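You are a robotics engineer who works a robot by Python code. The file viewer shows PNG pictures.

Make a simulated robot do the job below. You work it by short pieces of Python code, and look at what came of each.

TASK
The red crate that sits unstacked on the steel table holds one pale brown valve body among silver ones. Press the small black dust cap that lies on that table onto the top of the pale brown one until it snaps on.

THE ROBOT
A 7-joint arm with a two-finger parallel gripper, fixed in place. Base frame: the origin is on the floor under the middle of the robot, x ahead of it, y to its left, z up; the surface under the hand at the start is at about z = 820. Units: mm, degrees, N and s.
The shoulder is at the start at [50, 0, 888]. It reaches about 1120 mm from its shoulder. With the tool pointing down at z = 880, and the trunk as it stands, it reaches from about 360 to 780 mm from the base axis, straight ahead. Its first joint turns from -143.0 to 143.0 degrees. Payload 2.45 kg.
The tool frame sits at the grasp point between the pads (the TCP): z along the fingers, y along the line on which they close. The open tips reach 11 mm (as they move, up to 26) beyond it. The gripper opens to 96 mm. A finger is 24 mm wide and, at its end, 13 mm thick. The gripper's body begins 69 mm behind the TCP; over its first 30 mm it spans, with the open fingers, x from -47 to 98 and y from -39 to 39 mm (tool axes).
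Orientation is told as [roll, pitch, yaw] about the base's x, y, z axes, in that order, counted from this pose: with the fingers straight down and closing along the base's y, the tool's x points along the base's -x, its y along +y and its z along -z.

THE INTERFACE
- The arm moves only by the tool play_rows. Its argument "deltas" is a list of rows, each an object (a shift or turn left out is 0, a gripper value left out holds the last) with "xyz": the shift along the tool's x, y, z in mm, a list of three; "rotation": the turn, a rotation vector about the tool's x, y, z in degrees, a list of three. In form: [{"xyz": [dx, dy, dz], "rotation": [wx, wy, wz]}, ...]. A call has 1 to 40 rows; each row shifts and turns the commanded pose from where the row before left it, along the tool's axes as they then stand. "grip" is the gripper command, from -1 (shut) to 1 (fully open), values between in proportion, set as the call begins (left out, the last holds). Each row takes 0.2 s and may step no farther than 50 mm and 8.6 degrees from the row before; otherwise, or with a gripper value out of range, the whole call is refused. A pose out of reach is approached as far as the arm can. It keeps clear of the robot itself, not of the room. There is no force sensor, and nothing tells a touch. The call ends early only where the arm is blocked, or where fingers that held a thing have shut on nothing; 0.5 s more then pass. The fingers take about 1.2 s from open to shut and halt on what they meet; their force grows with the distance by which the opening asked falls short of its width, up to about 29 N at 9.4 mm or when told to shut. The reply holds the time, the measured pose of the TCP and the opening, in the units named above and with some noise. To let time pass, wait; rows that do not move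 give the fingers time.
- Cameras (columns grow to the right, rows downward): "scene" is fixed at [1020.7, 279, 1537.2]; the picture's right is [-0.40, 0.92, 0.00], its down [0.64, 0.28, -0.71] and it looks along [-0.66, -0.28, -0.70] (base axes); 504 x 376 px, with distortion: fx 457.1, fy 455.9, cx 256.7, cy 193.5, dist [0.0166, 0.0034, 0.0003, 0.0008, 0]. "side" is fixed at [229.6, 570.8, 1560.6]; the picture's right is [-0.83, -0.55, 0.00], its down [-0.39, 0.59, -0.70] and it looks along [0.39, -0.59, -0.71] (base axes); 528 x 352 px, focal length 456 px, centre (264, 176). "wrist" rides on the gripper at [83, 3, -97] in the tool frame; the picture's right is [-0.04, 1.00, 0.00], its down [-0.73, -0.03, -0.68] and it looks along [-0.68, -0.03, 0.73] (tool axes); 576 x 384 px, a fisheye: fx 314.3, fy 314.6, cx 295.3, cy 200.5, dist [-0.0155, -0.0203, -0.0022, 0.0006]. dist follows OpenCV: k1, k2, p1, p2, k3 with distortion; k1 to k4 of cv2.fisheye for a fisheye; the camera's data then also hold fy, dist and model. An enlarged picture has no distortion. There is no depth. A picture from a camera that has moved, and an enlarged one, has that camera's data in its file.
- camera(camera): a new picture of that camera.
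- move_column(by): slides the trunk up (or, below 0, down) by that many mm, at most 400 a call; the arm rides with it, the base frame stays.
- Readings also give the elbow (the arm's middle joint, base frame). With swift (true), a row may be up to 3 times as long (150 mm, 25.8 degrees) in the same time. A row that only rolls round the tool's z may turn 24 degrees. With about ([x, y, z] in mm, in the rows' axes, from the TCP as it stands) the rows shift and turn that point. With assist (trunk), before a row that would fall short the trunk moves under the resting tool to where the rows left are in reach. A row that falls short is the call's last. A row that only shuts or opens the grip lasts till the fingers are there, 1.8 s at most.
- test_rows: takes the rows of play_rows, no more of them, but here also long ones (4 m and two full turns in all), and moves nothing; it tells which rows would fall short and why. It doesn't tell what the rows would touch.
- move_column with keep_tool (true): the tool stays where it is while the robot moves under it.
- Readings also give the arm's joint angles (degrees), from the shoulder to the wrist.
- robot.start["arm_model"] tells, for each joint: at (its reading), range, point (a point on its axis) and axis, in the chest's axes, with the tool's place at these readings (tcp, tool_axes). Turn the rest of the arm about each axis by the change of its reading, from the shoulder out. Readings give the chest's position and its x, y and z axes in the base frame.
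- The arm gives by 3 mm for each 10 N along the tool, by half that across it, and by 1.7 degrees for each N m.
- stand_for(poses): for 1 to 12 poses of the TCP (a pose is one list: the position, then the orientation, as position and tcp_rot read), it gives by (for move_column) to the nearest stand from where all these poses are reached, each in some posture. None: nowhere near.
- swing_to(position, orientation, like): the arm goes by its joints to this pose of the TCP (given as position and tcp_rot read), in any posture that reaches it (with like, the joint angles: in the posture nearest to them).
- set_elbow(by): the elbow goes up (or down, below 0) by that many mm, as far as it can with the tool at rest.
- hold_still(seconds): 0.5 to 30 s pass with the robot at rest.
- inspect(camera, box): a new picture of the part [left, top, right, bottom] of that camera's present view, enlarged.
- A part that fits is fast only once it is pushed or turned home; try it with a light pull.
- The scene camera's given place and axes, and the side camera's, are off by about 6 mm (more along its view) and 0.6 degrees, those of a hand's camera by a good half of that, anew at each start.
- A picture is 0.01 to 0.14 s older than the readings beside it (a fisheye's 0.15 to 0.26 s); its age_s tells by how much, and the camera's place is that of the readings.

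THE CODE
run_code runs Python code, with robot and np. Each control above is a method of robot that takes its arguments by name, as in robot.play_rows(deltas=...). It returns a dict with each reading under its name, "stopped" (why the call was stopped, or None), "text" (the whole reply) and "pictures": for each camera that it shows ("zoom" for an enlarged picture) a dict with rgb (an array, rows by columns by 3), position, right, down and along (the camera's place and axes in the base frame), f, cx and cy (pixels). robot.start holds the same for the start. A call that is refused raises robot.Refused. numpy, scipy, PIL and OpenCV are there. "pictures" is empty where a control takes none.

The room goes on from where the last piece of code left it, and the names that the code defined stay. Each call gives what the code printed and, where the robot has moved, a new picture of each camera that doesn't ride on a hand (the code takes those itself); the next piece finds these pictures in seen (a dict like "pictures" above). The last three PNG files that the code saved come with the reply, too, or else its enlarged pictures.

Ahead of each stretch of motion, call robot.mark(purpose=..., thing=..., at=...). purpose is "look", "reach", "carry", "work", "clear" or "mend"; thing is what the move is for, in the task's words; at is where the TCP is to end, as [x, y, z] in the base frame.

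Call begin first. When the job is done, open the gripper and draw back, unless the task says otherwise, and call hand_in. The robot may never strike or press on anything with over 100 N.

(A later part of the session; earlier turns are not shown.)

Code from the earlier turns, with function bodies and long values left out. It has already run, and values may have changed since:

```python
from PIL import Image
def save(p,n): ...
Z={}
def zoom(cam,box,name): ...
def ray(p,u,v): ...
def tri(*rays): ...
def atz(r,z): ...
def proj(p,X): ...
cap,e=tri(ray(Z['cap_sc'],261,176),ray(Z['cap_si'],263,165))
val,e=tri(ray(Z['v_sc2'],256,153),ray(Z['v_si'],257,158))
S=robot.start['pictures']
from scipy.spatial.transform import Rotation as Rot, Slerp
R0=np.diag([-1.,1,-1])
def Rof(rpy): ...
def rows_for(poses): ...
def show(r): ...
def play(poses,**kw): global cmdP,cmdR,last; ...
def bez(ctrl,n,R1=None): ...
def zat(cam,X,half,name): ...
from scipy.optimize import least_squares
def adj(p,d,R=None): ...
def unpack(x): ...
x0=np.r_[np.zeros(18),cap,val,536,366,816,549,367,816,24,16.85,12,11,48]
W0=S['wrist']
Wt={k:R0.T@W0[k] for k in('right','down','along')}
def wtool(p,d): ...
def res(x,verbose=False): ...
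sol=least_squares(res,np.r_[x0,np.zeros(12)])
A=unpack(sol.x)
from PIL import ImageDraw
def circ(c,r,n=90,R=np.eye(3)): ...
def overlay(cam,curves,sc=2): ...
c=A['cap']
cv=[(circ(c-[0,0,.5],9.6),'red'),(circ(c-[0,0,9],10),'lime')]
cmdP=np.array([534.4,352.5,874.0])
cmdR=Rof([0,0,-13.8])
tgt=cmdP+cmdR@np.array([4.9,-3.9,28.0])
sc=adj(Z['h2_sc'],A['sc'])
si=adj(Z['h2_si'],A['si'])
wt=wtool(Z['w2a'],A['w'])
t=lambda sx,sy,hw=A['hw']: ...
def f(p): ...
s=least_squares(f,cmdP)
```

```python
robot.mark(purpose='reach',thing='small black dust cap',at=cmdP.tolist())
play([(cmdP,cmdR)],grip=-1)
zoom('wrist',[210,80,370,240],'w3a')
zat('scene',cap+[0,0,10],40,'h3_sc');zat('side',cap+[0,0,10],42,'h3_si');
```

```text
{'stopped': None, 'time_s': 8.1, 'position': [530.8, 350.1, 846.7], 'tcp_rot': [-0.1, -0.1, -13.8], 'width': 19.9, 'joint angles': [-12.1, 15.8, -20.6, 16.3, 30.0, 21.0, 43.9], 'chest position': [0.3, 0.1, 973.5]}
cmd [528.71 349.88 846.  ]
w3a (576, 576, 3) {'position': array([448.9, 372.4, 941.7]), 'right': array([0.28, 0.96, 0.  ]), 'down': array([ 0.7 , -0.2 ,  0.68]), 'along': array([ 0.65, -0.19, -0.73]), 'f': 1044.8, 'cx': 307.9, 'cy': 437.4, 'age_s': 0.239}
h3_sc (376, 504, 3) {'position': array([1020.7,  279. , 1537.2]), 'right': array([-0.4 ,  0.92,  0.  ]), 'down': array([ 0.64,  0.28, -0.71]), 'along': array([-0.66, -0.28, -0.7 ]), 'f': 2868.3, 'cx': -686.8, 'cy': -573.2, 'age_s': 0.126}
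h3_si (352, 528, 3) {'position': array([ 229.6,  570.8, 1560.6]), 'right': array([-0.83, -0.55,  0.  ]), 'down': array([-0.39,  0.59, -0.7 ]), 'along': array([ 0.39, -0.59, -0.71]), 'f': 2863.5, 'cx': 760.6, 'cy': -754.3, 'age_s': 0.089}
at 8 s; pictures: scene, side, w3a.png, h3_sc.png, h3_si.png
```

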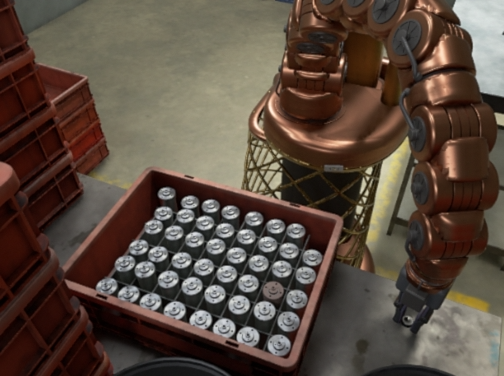

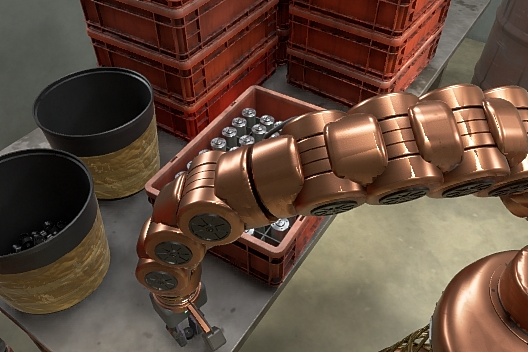

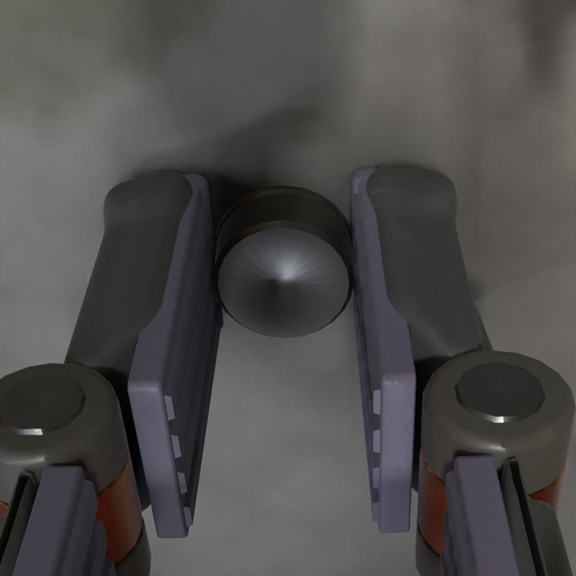

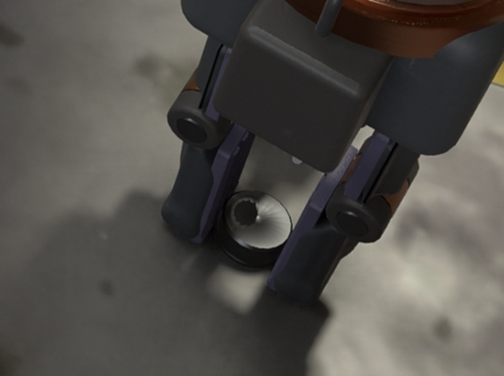

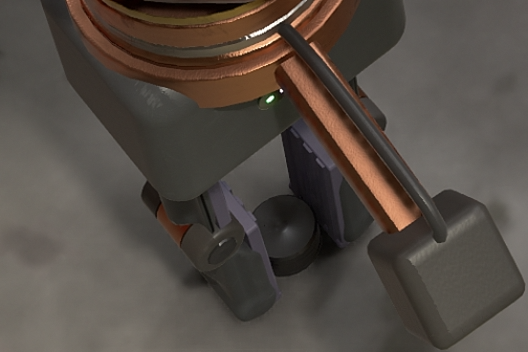

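```python
tgt=np.array([622.7,136.2,969.])
poses=bez([cmdP+[0,0,190],[622.7,136.2,1075],tgt],15)
print(np.round([p for p,_ in poses]))
rows=rows_for(poses);print(max(np.linalg.norm(r['xyz']) for r in rows));tt=robot.test_rows(deltas=rows)['text'];print(tt)
assert 'every row' in tt and all(p[2]>990 for p,_ in poses if 165<p[1]<255)
robot.mark(purpose='carry',thing='small black dust cap',at=tgt.tolist())
play(poses)
zoom('wrist',[210,55,370,215],'w4a')
zat('scene',val+[0,0,12],40,'h4_sc');zat('side',val+[0,0,12],40,'h4_si');
```

```text
[[ 529.  350.  850.]
 [ 529.  349.  862.]
 [ 530.  347.  881.]
 [ 532.  342.  907.]
 [ 537.  331.  936.]
 [ 545.  313.  965.]
 [ 556.  288.  992.]
 [ 569.  257. 1012.]
 [ 584.  224. 1024.]
 [ 598.  192. 1026.]
 [ 610.  164. 1019.]
 [ 619.  146. 1002.]
 [ 622.  138.  985.]
 [ 623.  136.  973.]
 [ 623.  136.  969.]]
38.88360369967304
every row is in reach
{'stopped': None, 'time_s': 11.6, 'position': [625.6, 137.6, 970.2], 'tcp_rot': [-0.1, -0.1, -13.8], 'width': 19.9, 'joint angles': [1.1, 13.3, -11.3, 15.3, 17.6, 25.7, 23.6], 'chest position': [0.4, 0.1, 973.5]}
cmd [622.7 136.2 969. ]
w4a (576, 576, 3) {'position': array([ 544. ,  160.8, 1065.8]), 'right': array([0.28, 0.96, 0.  ]), 'down': array([ 0.7 , -0.2 ,  0.68]), 'along': array([ 0.65, -0.19, -0.73]), 'f': 1016.8, 'cx': 307.8, 'cy': 526.3, 'age_s': 0.25}
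h4_sc (376, 504, 3) {'position': array([1020.7,  279. , 1537.2]), 'right': array([-0.4 ,  0.92,  0.  ]), 'down': array([ 0.64,  0.28, -0.71]), 'along': array([-0.66, -0.28, -0.7 ]), 'f': 2864.3, 'cx': 156.3, 'cy': -367.3, 'age_s': 0.104}
h4_si (352, 528, 3) {'position': array([ 229.6,  570.8, 1560.6]), 'right': array([-0.83, -0.55,  0.  ]), 'down': array([-0.39,  0.59, -0.7 ]), 'along': array([ 0.39, -0.59, -0.71]), 'f': 3006.6, 'cx': 574.2, 'cy': 73.7, 'age_s': 0.067}
at 12 s; pictures: scene, side, w4a.png, h4_sc.png, h4_si.png
```

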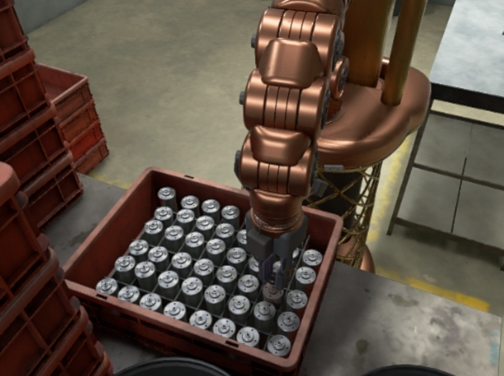

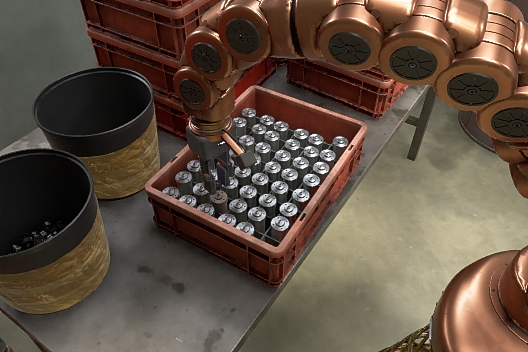

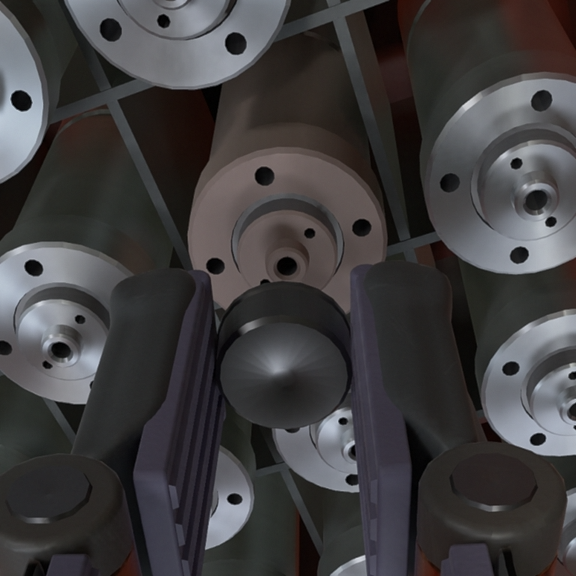

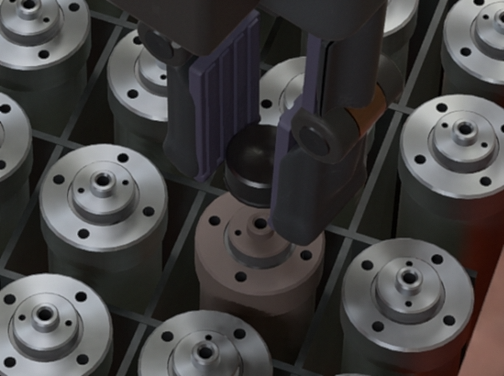

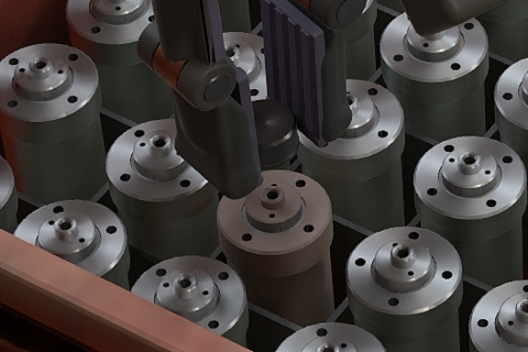

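```python
from scipy import ndimage as ndi
def blob(p,u,v,r):
    g=p['rgb'].astype(float).mean(2);u=int(round(u));v=int(round(v))
    if u-r<0 or v-r<0 or u+r>=g.shape[1] or v+r>=g.shape[0]:return None
    a=g[v-r:v+r+1,u-r:u+r+1];bg=np.median(a);lo=np.percentile(a,3)
    if bg-lo<30:return None
    L,n=ndi.label(a<(bg+lo)/2)
    best=None
    for i in range(1,n+1):
        m=L==i
        if m.sum()<25 or m[0].any() or m[-1].any() or m[:,0].any() or m[:,-1].any():continue
        cy,cx=ndi.center_of_mass(m);d=np.hypot(cx-r,cy-r)
        if best is None or d<best[0]:best=(d,np.array([u-r+cx+.5,v-r+cy+.5]))
    return None if best is None else best[1]
wh=[(264,176),(361,227),(215,265),(110,29),(235,43),(21,101),(541,100),(449,182),(519,255),(33,268),(511,368),(538,439),(234,498)]
wuv=[blob(Z['w4a'],*h,17) for h in wh]
P4=np.array([624.8,137.3,969.3]);wt=wtool(Z['w4a'],A['w'])
sc=adj(Z['h4_sc'],A['sc']);si=adj(Z['h4_si'],A['si'])
obs=[]
for uv in wuv:
    if uv is None: continue
    o,d=ray(wt,*uv);X=atz((P4+cmdR@o,cmdR@d),914.3)
    a=proj(sc,X)[0];b=proj(si,X)[0];ba=blob(sc,*a,11);bb=blob(si,*b,11)
    print(uv,X,a,ba,b,bb);obs.append((X,uv,ba,bb))
zoom('wrist',[250,92,330,180],'w4b')
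zat('scene',val+[0,0,12],22,'h4b_sc');zat('side',val+[0,0,12],22,'h4b_si');
for n in ['w4b','h4b_sc','h4b_si']: overlay(Z[n],[]).save(n+'.png')
```

```text
[264.5  176.16] [612.35 137.3  914.3 ] [278.87 207.26] None [301.77 227.15] None
[361.72 227.63] [624.85 149.71 914.3 ] [305.72 262.15] None [240.65 235.57] [246.94 237.55]
[215.33 266.09] [624.76 124.8  914.3 ] [214.99 227.78] None [294.26 182.62] None
[110.74  29.92] [586.05 122.98 914.3 ] [266.35 112.18] None [405.1  234.93] None
[235.75  43.67] [592.67 139.3  914.3 ] [314.59 151.96] None [352.36 260.71] None
[ 21.45 100.8 ] [591.47 106.39 914.3 ] [200.42 106.55] None [423.86 191.59] None
[541.75 100.91] [612.76 180.08 914.3 ] [435.61 266.72] None [206.8  321.46] None
[449.61 182.83] [621.38 164.69 914.3 ] [366.2  272.14] None [217.28 273.59] None
[519.38 255.14] [636.74 173.41 914.3 ] [376.93 333.08] None [155.57 269.74] [161.06 272.45]
[ 33.8 268. ] [616.74  95.81 914.3 ] [124.39 165.43] None [375.8  134.08] None
[510.82 368.61] [658.55 168.82 914.3 ] [327.16 397.91] None [107.02 227.24] [111.4  229.82]
[538.05 439.41] [676.01 171.44 914.3 ] [310.5  461.29] None [ 54.73 207.38] [ 58.25 209.61]
[234.67 499.12] [674.29 111.25 914.3 ] [ 84.49 364.87] None [191.29  86.45] None
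w4b (576, 576, 3) {'position': array([ 544. ,  160.8, 1065.8]), 'right': array([0.28, 0.96, 0.  ]), 'down': array([ 0.7 , -0.2 ,  0.68]), 'along': array([ 0.65, -0.19, -0.73]), 'f': 1935.8, 'cx': 322.4, 'cy': 702.1, 'age_s': 0.25}
h4b_sc (376, 504, 3) {'position': array([1020.7,  279. , 1537.2]), 'right': array([-0.4 ,  0.92,  0.  ]), 'down': array([ 0.64,  0.28, -0.71]), 'along': array([-0.66, -0.28, -0.7 ]), 'f': 5214.4, 'cx': 77.8, 'cy': -817.7, 'age_s': 0.104}
h4b_si (352, 528, 3) {'position': array([ 229.6,  570.8, 1560.6]), 'right': array([-0.83, -0.55,  0.  ]), 'down': array([-0.39,  0.59, -0.7 ]), 'along': array([ 0.39, -0.59, -0.71]), 'f': 5466.6, 'cx': 828.0, 'cy': -10.0, 'age_s': 0.067}
at 12 s; pictures: w4b.png, h4b_sc.png, h4b_si.png
```

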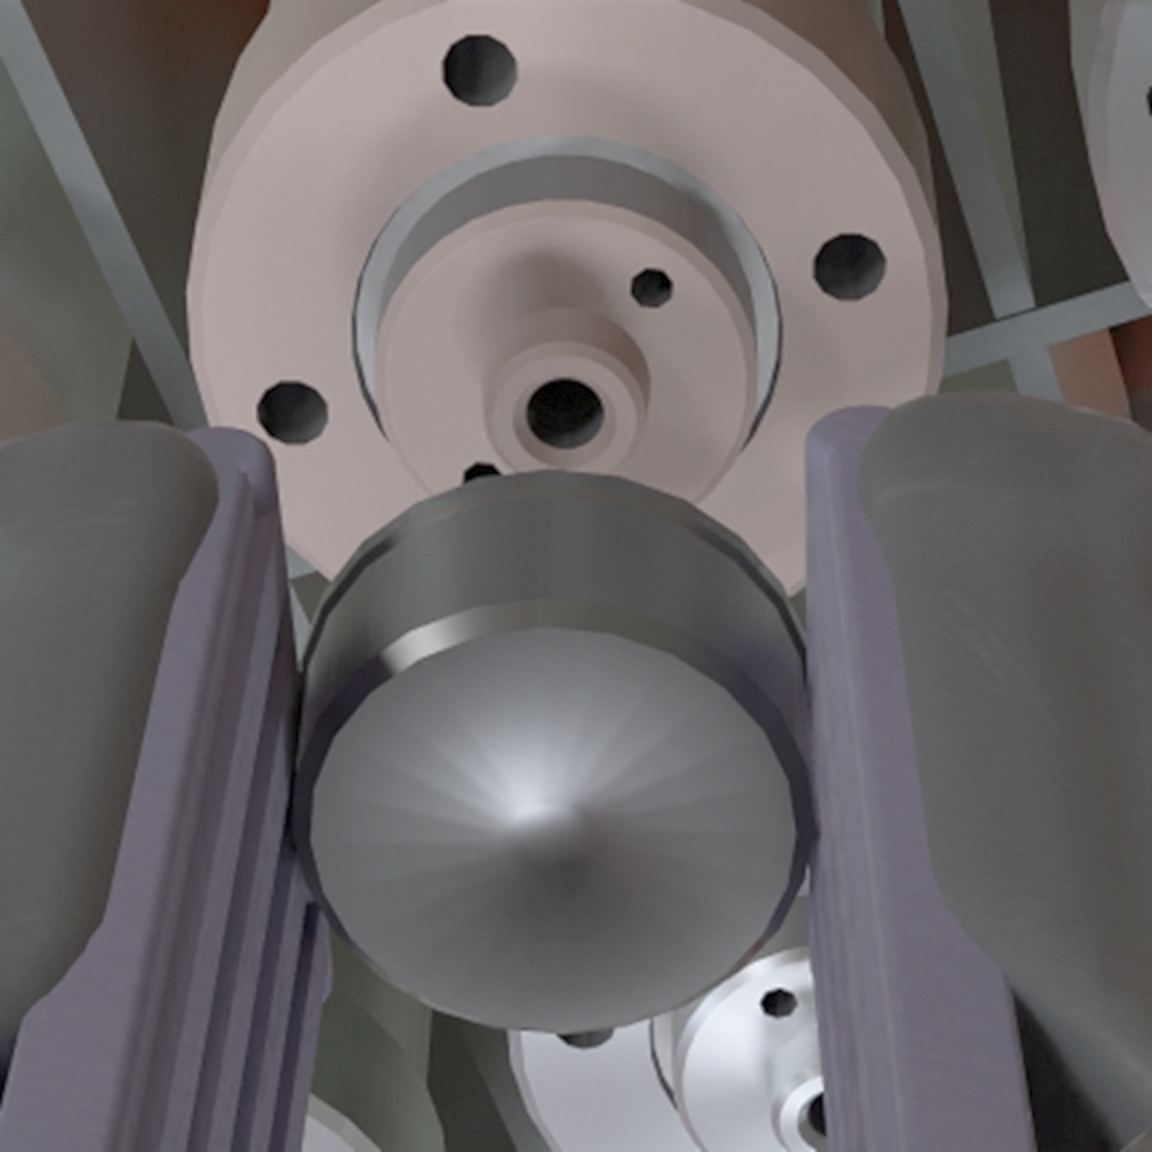

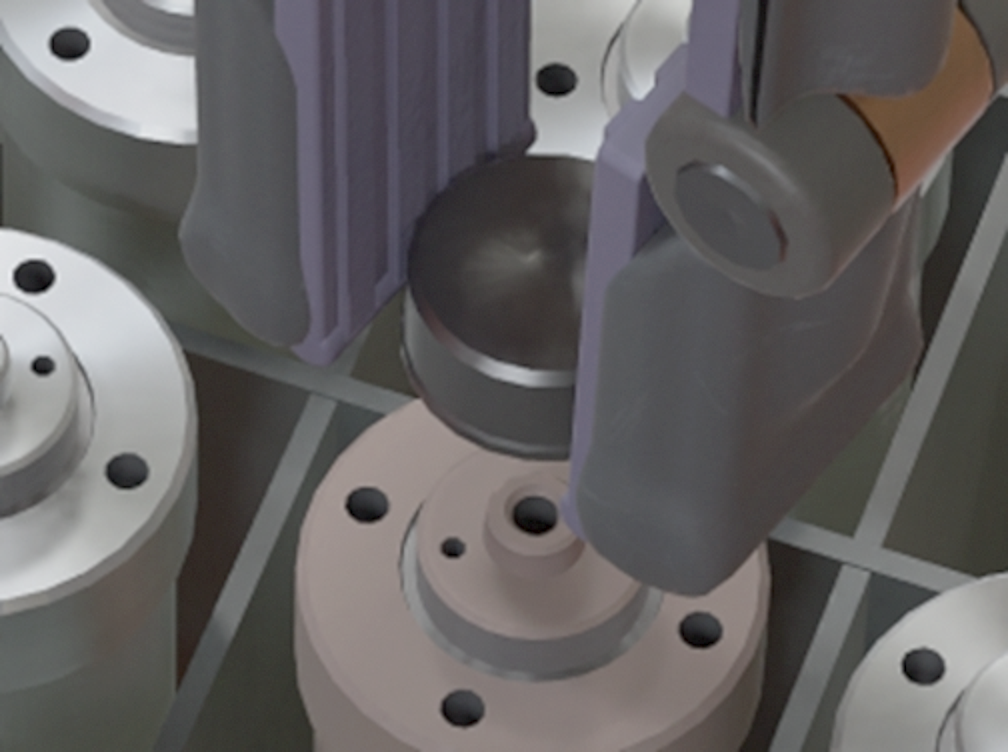

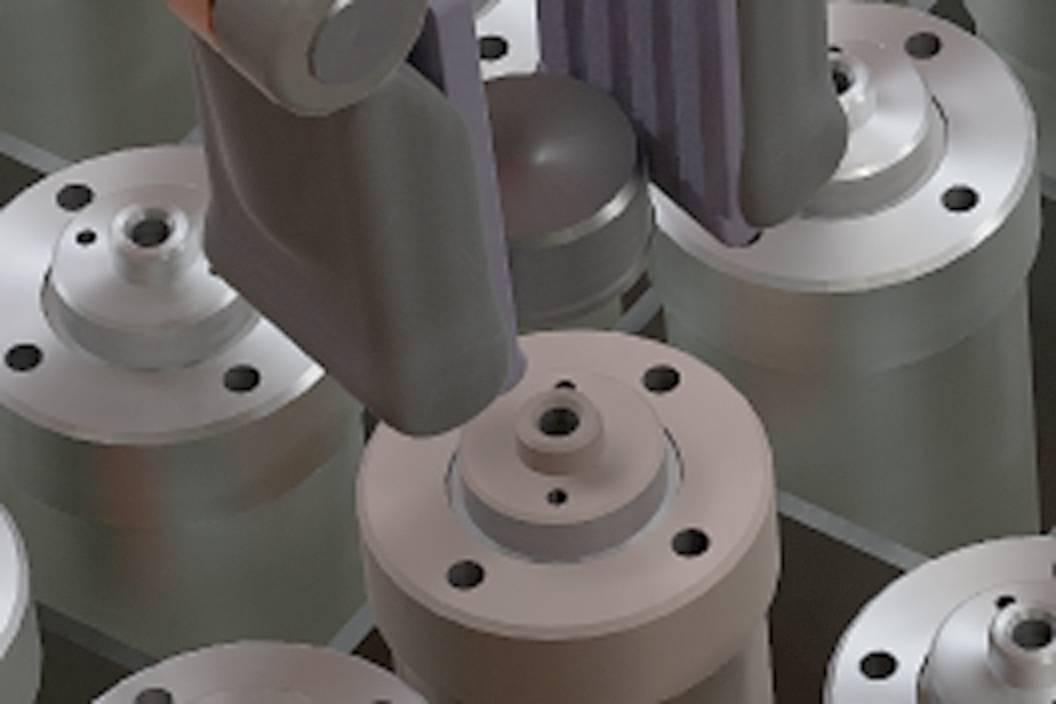

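```python
H={'mx':{'w':(479,70),'si':(690,542)},'py':{'w':(850,266),'sc':(700,630),'si':(465,574)},'my':{'w':(292,412),'sc':(367,504),'si':(661,379)},'sp':{'w':(565,413),'sc':(535,515),'si':(559,421)},'sm':{'w':(651,287),'si':(557,497)}}
top={'w':[(312,820),(560,628),(797,835),(400,675),(720,690)],'sc':[(416,265),(540,370),(470,345),(430,305)],'si':[(637,150),(600,208),(560,230),(520,237)]}
bot={'w':[(562,470),(400,520),(720,528),(330,590),(785,600)],'sc':[(403,350),(440,420),(500,452),(550,458)],'si':[(652,235),(620,285),(570,310),(525,316)]}
def wbase(p,P,R):
    q=wtool(p,A['w']);q['position']=P+R@q['position']
    for k in('right','down','along'):q[k]=R@q[k]
    return q
R4=Rof([-.05,-.1,-13.8])
def cams(x): return {'w':wbase(Z['w4b'],x[:3],R4),'sc':adj(Z['h4b_sc'],A['sc']),'si':adj(Z['h4b_si'],A['si']+np.r_[x[11:14],0,0,0])}
def f(x,v=False):
    C=cams(x);o=[]
    for k,h in H.items():
        rs=[ray(C[c],u/2,w/2) for c,(u,w) in h.items()];X,e=tri(*rs)
        for oo,d in rs:o.extend(np.cross(X-oo,d))
        if v:print(k,X,np.round(e,2))
    for pts,c0,r in((top,x[3:6],x[9]),(bot,x[6:9],x[10])):
        for c,l in pts.items():
            for u,w in l:o.append(np.linalg.norm(atz(ray(C[c],u/2,w/2),c0[2])-c0)-r)
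    o.extend(x[11:14]*.1)
    return np.array(o)
s=least_squares(f,np.r_[623,136,969,623,136,950,623,136,941,8.7,9.8,0,0,0]);f(s.x,True);print(s.x,np.abs(s.fun).max());X4=s.x
C=cams(s.x)
for k in C: overlay(C[k],[(circ(s.x[3:6],s.x[9]),'red'),(circ(s.x[6:9],s.x[10]),'lime'),(circ(np.r_[s.x[6:8],914.3],s.x[10]),'blue')]).save('o_'+k+'.png')
```

```text
mx [610.36 136.58 914.52] [0.16 0.16]
py [623.01 149.11 914.48] [0.21 0.12 0.18]
my [622.93 123.93 914.48] [0.16 0.1  0.15]
sp [623.   136.49 920.84] [0.18 0.07 0.17]
sm [619.67 141.28 918.38] [0.18 0.18]
[622.17 137.02 971.38 623.54 136.59 951.31 623.65 136.59 943.02   8.73
   9.83   0.01  -0.33  -0.32] 0.4691347063372646
at 12 s; pictures: o_w.png, o_sc.png, o_si.png
```

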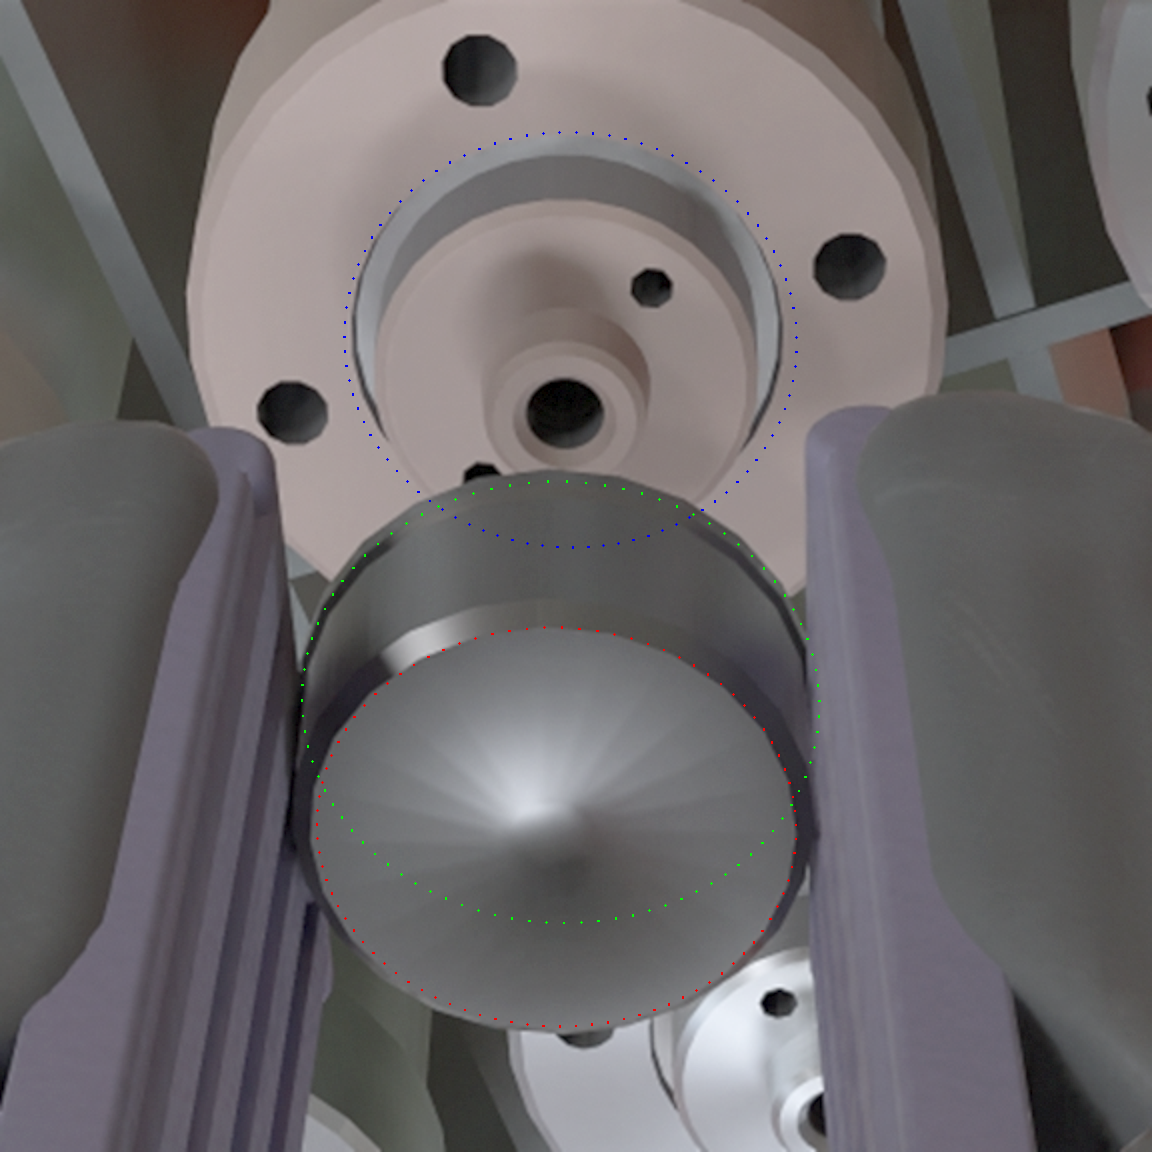

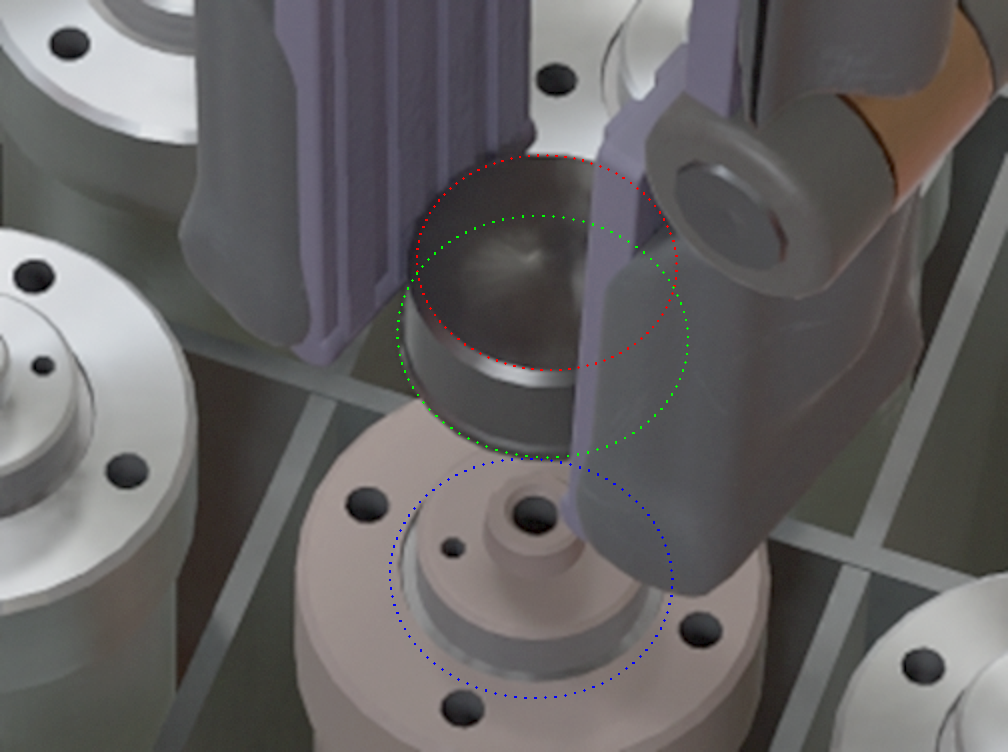

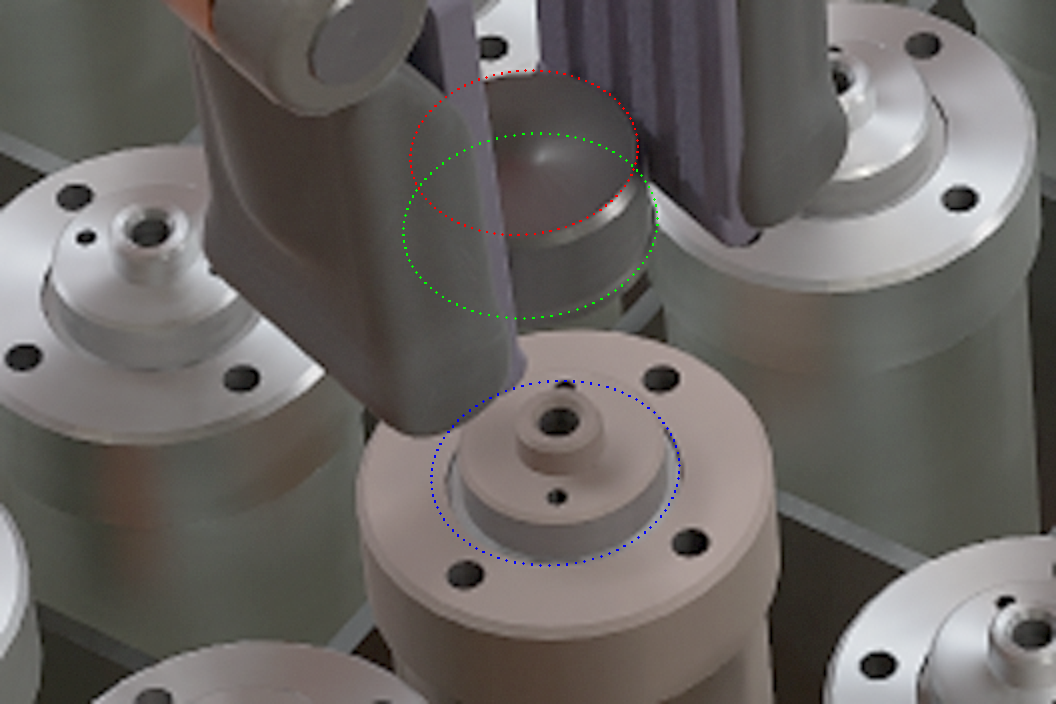

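```python
tgt=cmdP+[-0.6,-0.05,-22.5]
robot.mark(purpose='carry',thing='small black dust cap',at=tgt.tolist())
play(bez([tgt],4))
def close(n):
    zoom('wrist',[245,100,335,195],n+'w')
    zoom('scene',[252,270,296,303],n+'sc');zoom('side',[196,179,240,208],n+'si')
    for k in ['w','sc','si']: overlay(Z[n+k],[]).save(n+k+'.png')
close('c5')
```

```text
{'stopped': None, 'time_s': 12.9, 'position': [622.3, 138.0, 948.0], 'tcp_rot': [0.0, -0.1, -13.8], 'width': 19.9, 'joint angles': [0.7, 13.6, -11.4, 16.1, 17.9, 24.4, 23.1], 'chest position': [0.3, -0.0, 973.5]}
cmd [622.1  136.15 946.5 ]
c5w (576, 576, 3) {'position': array([ 540.9,  159. , 1043.7]), 'right': array([0.28, 0.96, 0.  ]), 'down': array([ 0.7 , -0.2 ,  0.68]), 'along': array([ 0.65, -0.19, -0.73]), 'f': 1815.8, 'cx': 320.3, 'cy': 607.4, 'age_s': 0.221}
c5sc (376, 504, 3) {'position': array([1020.7,  279. , 1537.2]), 'right': array([-0.4 ,  0.92,  0.  ]), 'down': array([ 0.64,  0.28, -0.71]), 'along': array([-0.66, -0.28, -0.7 ]), 'f': 5201.5, 'cx': 55.2, 'cy': -871.8, 'age_s': 0.075}
c5si (352, 528, 3) {'position': array([ 229.6,  570.8, 1560.6]), 'right': array([-0.83, -0.55,  0.  ]), 'down': array([-0.39,  0.59, -0.7 ]), 'along': array([ 0.39, -0.59, -0.71]), 'f': 5466.6, 'cx': 816.0, 'cy': -34.0, 'age_s': 0.105}
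at 13 s; pictures: scene, side, c5w.png, c5sc.png, c5si.png
```

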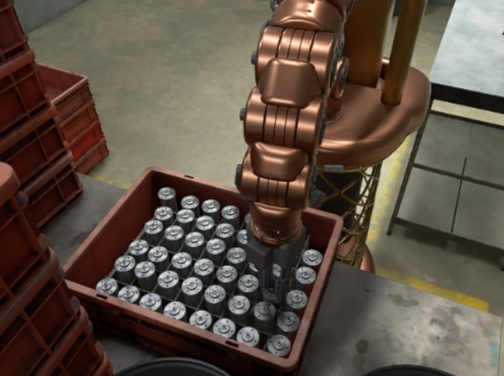

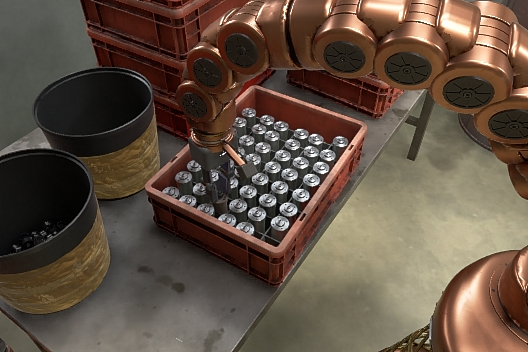

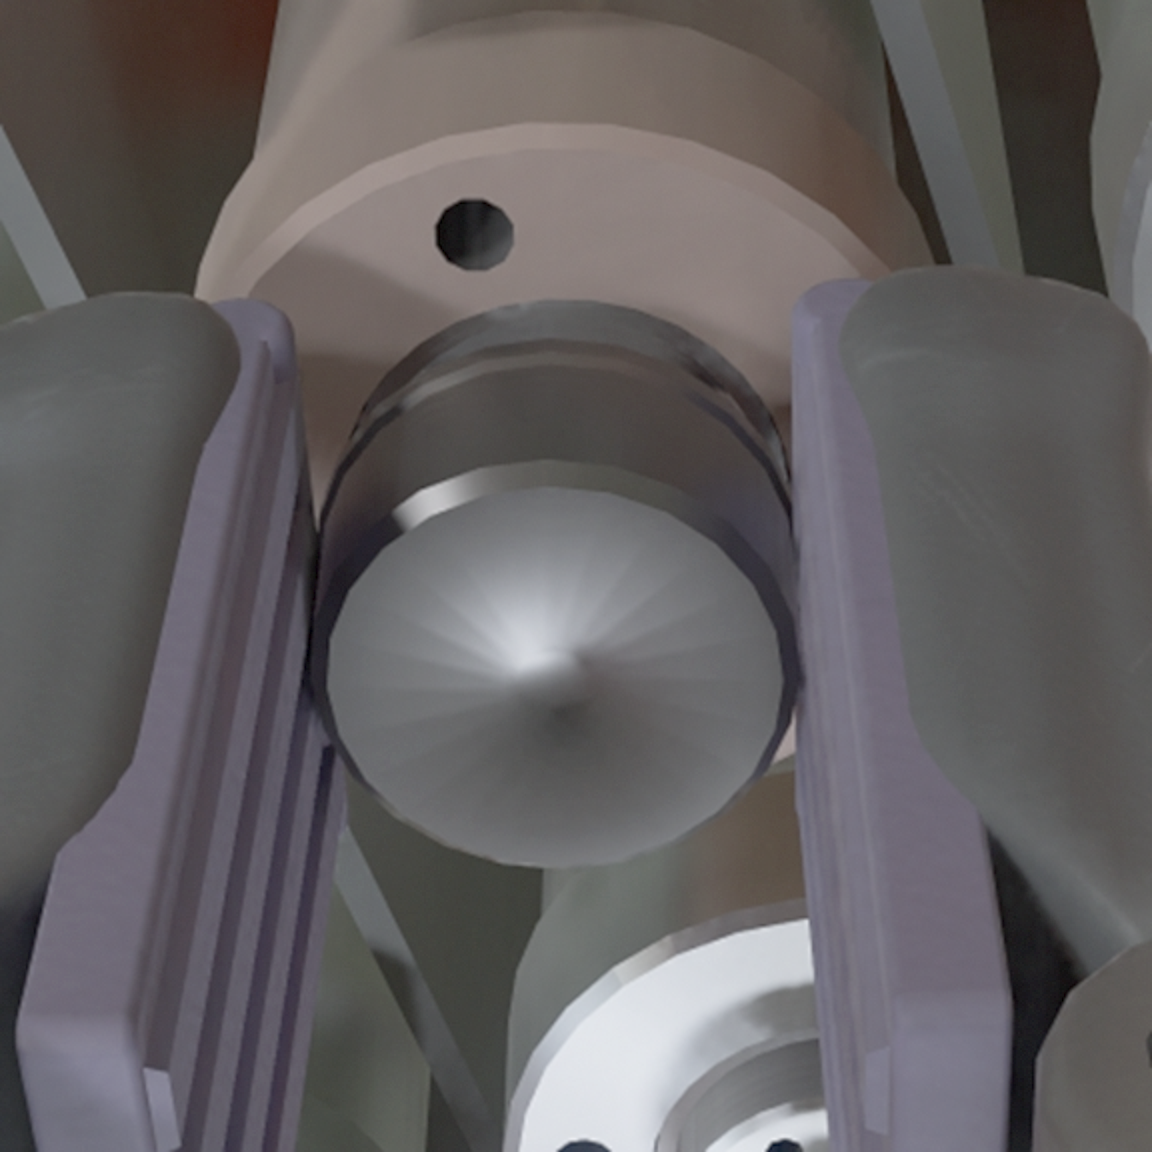

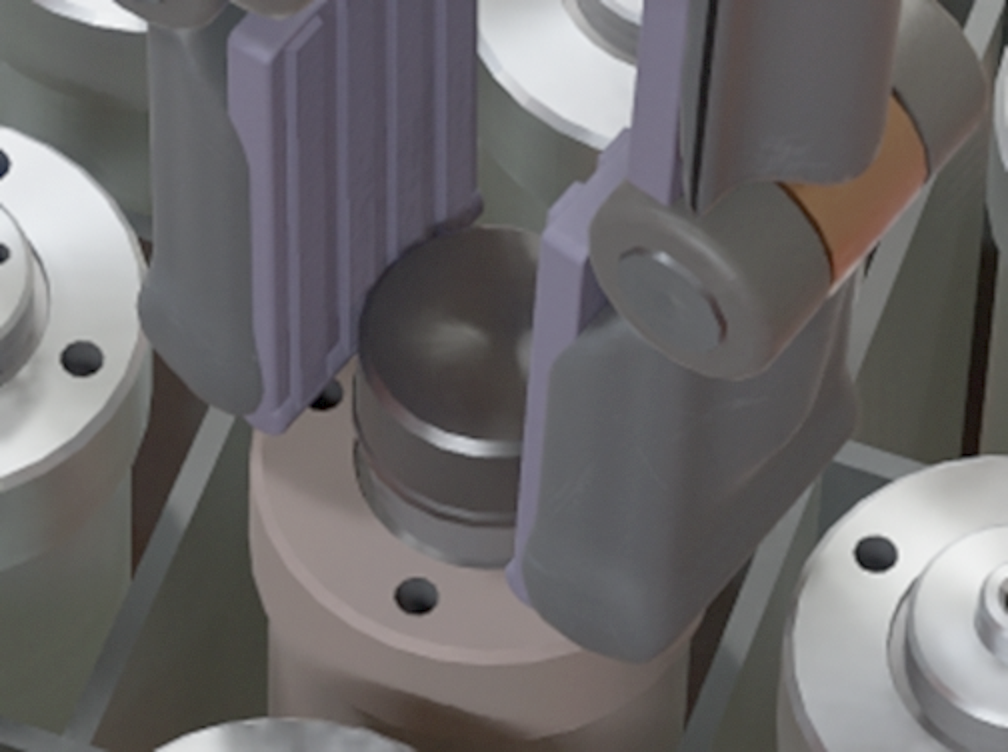

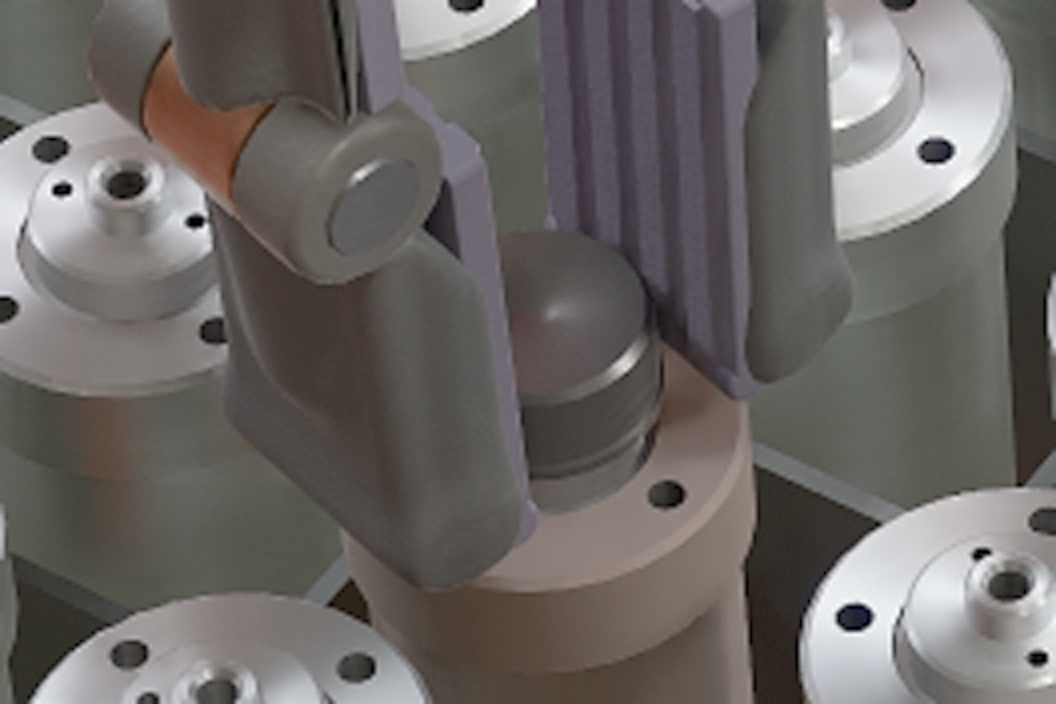

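```python
def fitcap(n,top,hole=None):
    C={'sc':adj(Z[n+'sc'],A['sc']),'si':adj(Z[n+'si'],A['si']+np.r_[X4[11:14],0,0,0])}
    def f(c0): return [np.linalg.norm(atz(ray(C[c],u/2,w/2),c0[2])-c0)-X4[9] for c,l in top.items() for u,w in l]
    s=least_squares(f,[623,136,928]);print('cap top',s.x,s.fun)
    return s.x,C
c5,C=fitcap('c5',{'sc':[(363,335),(487,441),(417,416),(377,376),(487,228)],'si':[(646,308),(609,366),(569,388),(529,395),(549,232)]})
P5=X4[:3]+c5-X4[3:6]
w=wbase(Z['c5w'],P5,R4);print('hole by wrist',atz(ray(w,475/2,234/2),914.52),'was',atz(ray(wbase(Z['w4b'],X4[:3],R4),479/2,35),914.52))
print(atz(ray(C['sc'],416/2,596/2),914.5),atz(ray(C['si'],666/2,494/2),914.5))
```

```text
cap top [622.43 136.26 928.07] [ 0.23  0.01 -0.14  0.03  0.07  0.01 -0.25 -0.01  0.11 -0.22]
hole by wrist [610.16 136.38 914.52] was [610.53 136.62 914.52]
[635.71 136.42 914.5 ] [610.21 136.55 914.5 ]
at 13 s; pictures: none, as the robot has not moved
```

```python
z5=cmdP[2]
base=cmdP+[0.4,0.15,0]
robot.mark(purpose='work',thing='small black dust cap',at=(base-[0,0,12.5]).tolist())
play([(base-[0,0,d],cmdR) for d in (0.8,2.5,4.5,6.5,8.5,10.5,12,12.5)])
close('c6')
```

```text
{'stopped': None, 'time_s': 14.6, 'position': [622.7, 137.6, 942.8], 'tcp_rot': [0.2, -0.2, -13.8], 'width': 19.7, 'joint angles': [5.3, 13.5, -15.0, 15.8, 23.3, 24.5, 22.2], 'chest position': [-1.4, 0.7, 972.8]}
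cmd [622.5 136.3 934. ]
c6w (576, 576, 3) {'position': array([ 541.3,  161.1, 1038.3]), 'right': array([0.28, 0.96, 0.  ]), 'down': array([ 0.7 , -0.21,  0.68]), 'along': array([ 0.66, -0.19, -0.73]), 'f': 1815.8, 'cx': 320.3, 'cy': 607.4, 'age_s': 0.226}
c6sc (376, 504, 3) {'position': array([1020.7,  279. , 1537.2]), 'right': array([-0.4 ,  0.92,  0.  ]), 'down': array([ 0.64,  0.28, -0.71]), 'along': array([-0.66, -0.28, -0.7 ]), 'f': 5201.5, 'cx': 55.2, 'cy': -871.8, 'age_s': 0.113}
c6si (352, 528, 3) {'position': array([ 229.6,  570.8, 1560.6]), 'right': array([-0.83, -0.55,  0.  ]), 'down': array([-0.39,  0.59, -0.7 ]), 'along': array([ 0.39, -0.59, -0.71]), 'f': 5466.6, 'cx': 816.0, 'cy': -34.0, 'age_s': 0.077}
at 15 s; pictures: scene, side, c6w.png, c6sc.png, c6si.png
```

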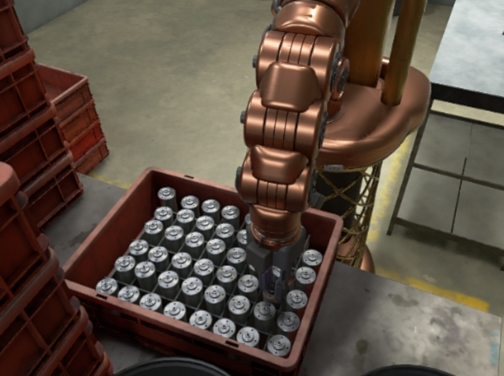

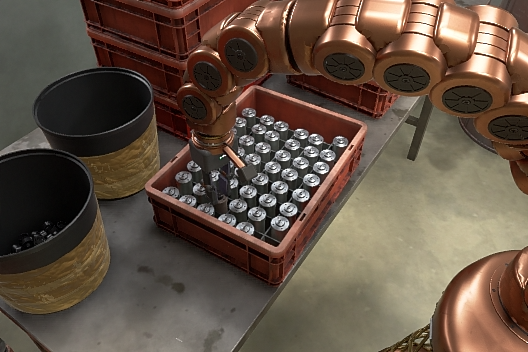

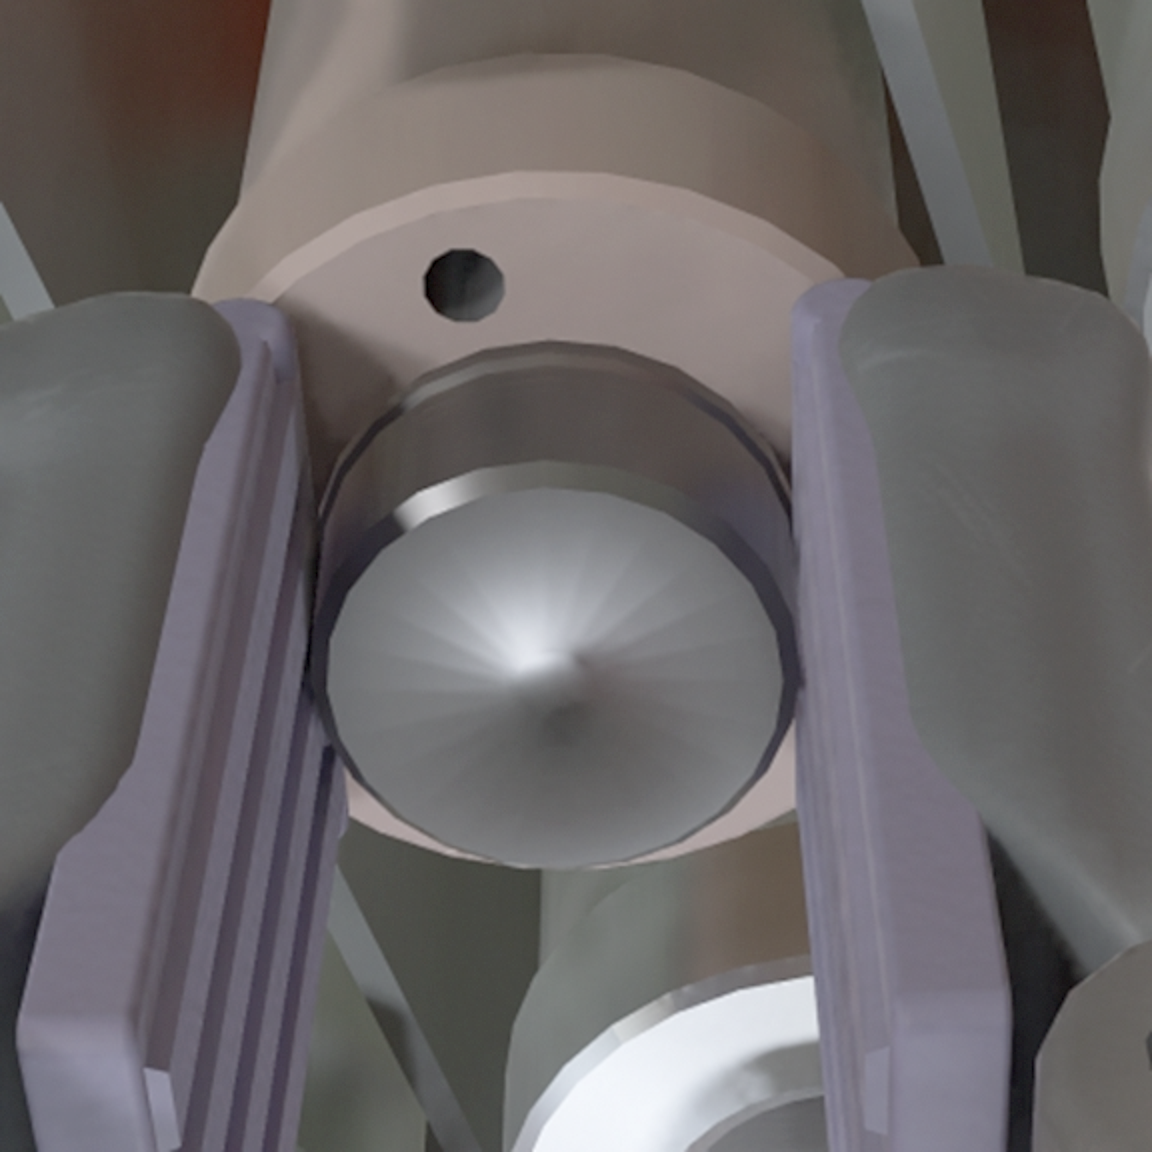

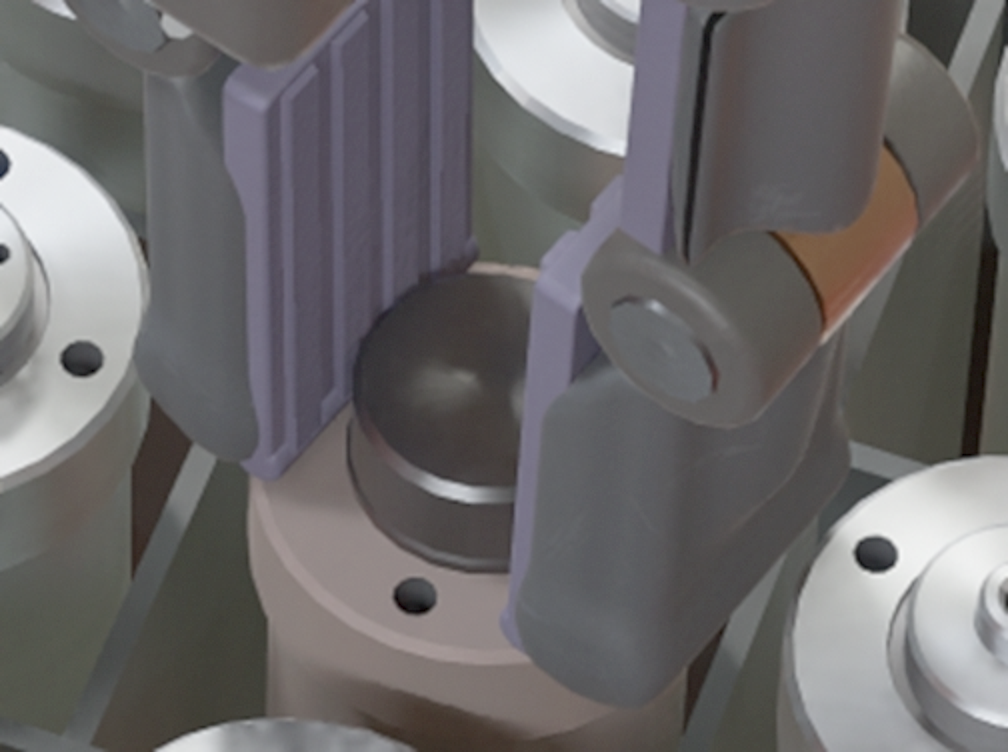

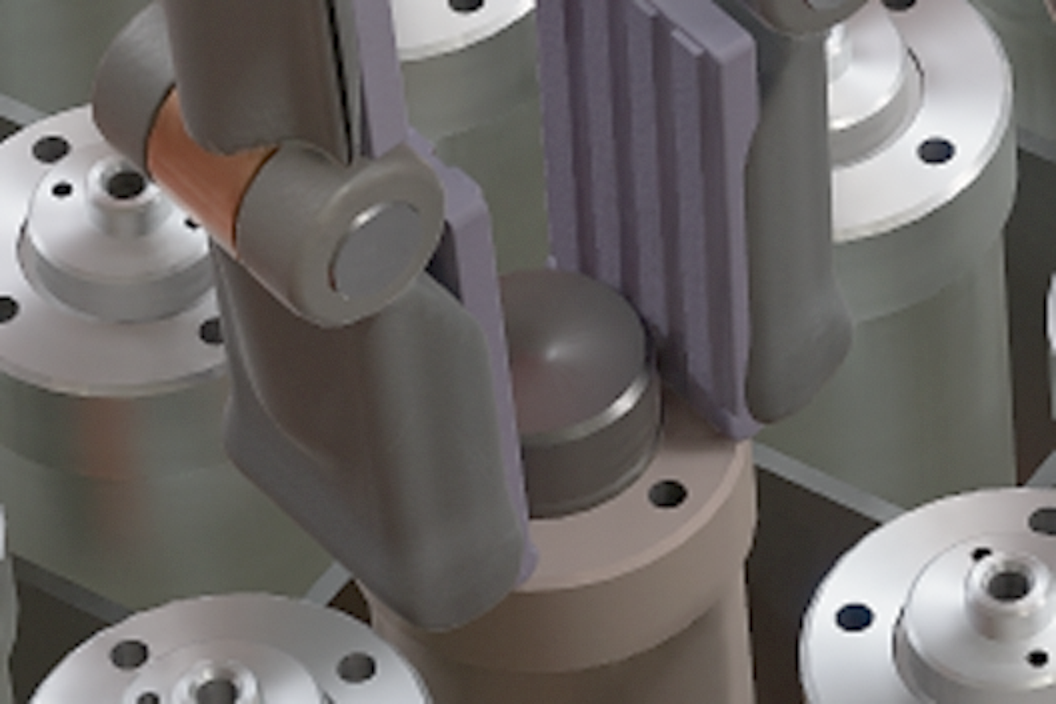

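```python
c6,C=fitcap('c6',{'sc':[(358,381),(482,487),(412,462),(372,422),(482,274)],'si':[(646,347),(609,405),(569,427),(529,434),(549,270)]})
for k in C: overlay(C[k],[(circ(c6,X4[9]),'red'),(circ(np.array([622.95,136.5,914.5]),9.6),'lime')]).save('o_'+k+'.png')
```

```text
cap top [622.9  136.16 923.16] [ 0.21  0.03 -0.15  0.02  0.05  0.02 -0.23  0.01  0.14 -0.12]
at 15 s; pictures: o_sc.png, o_si.png
```

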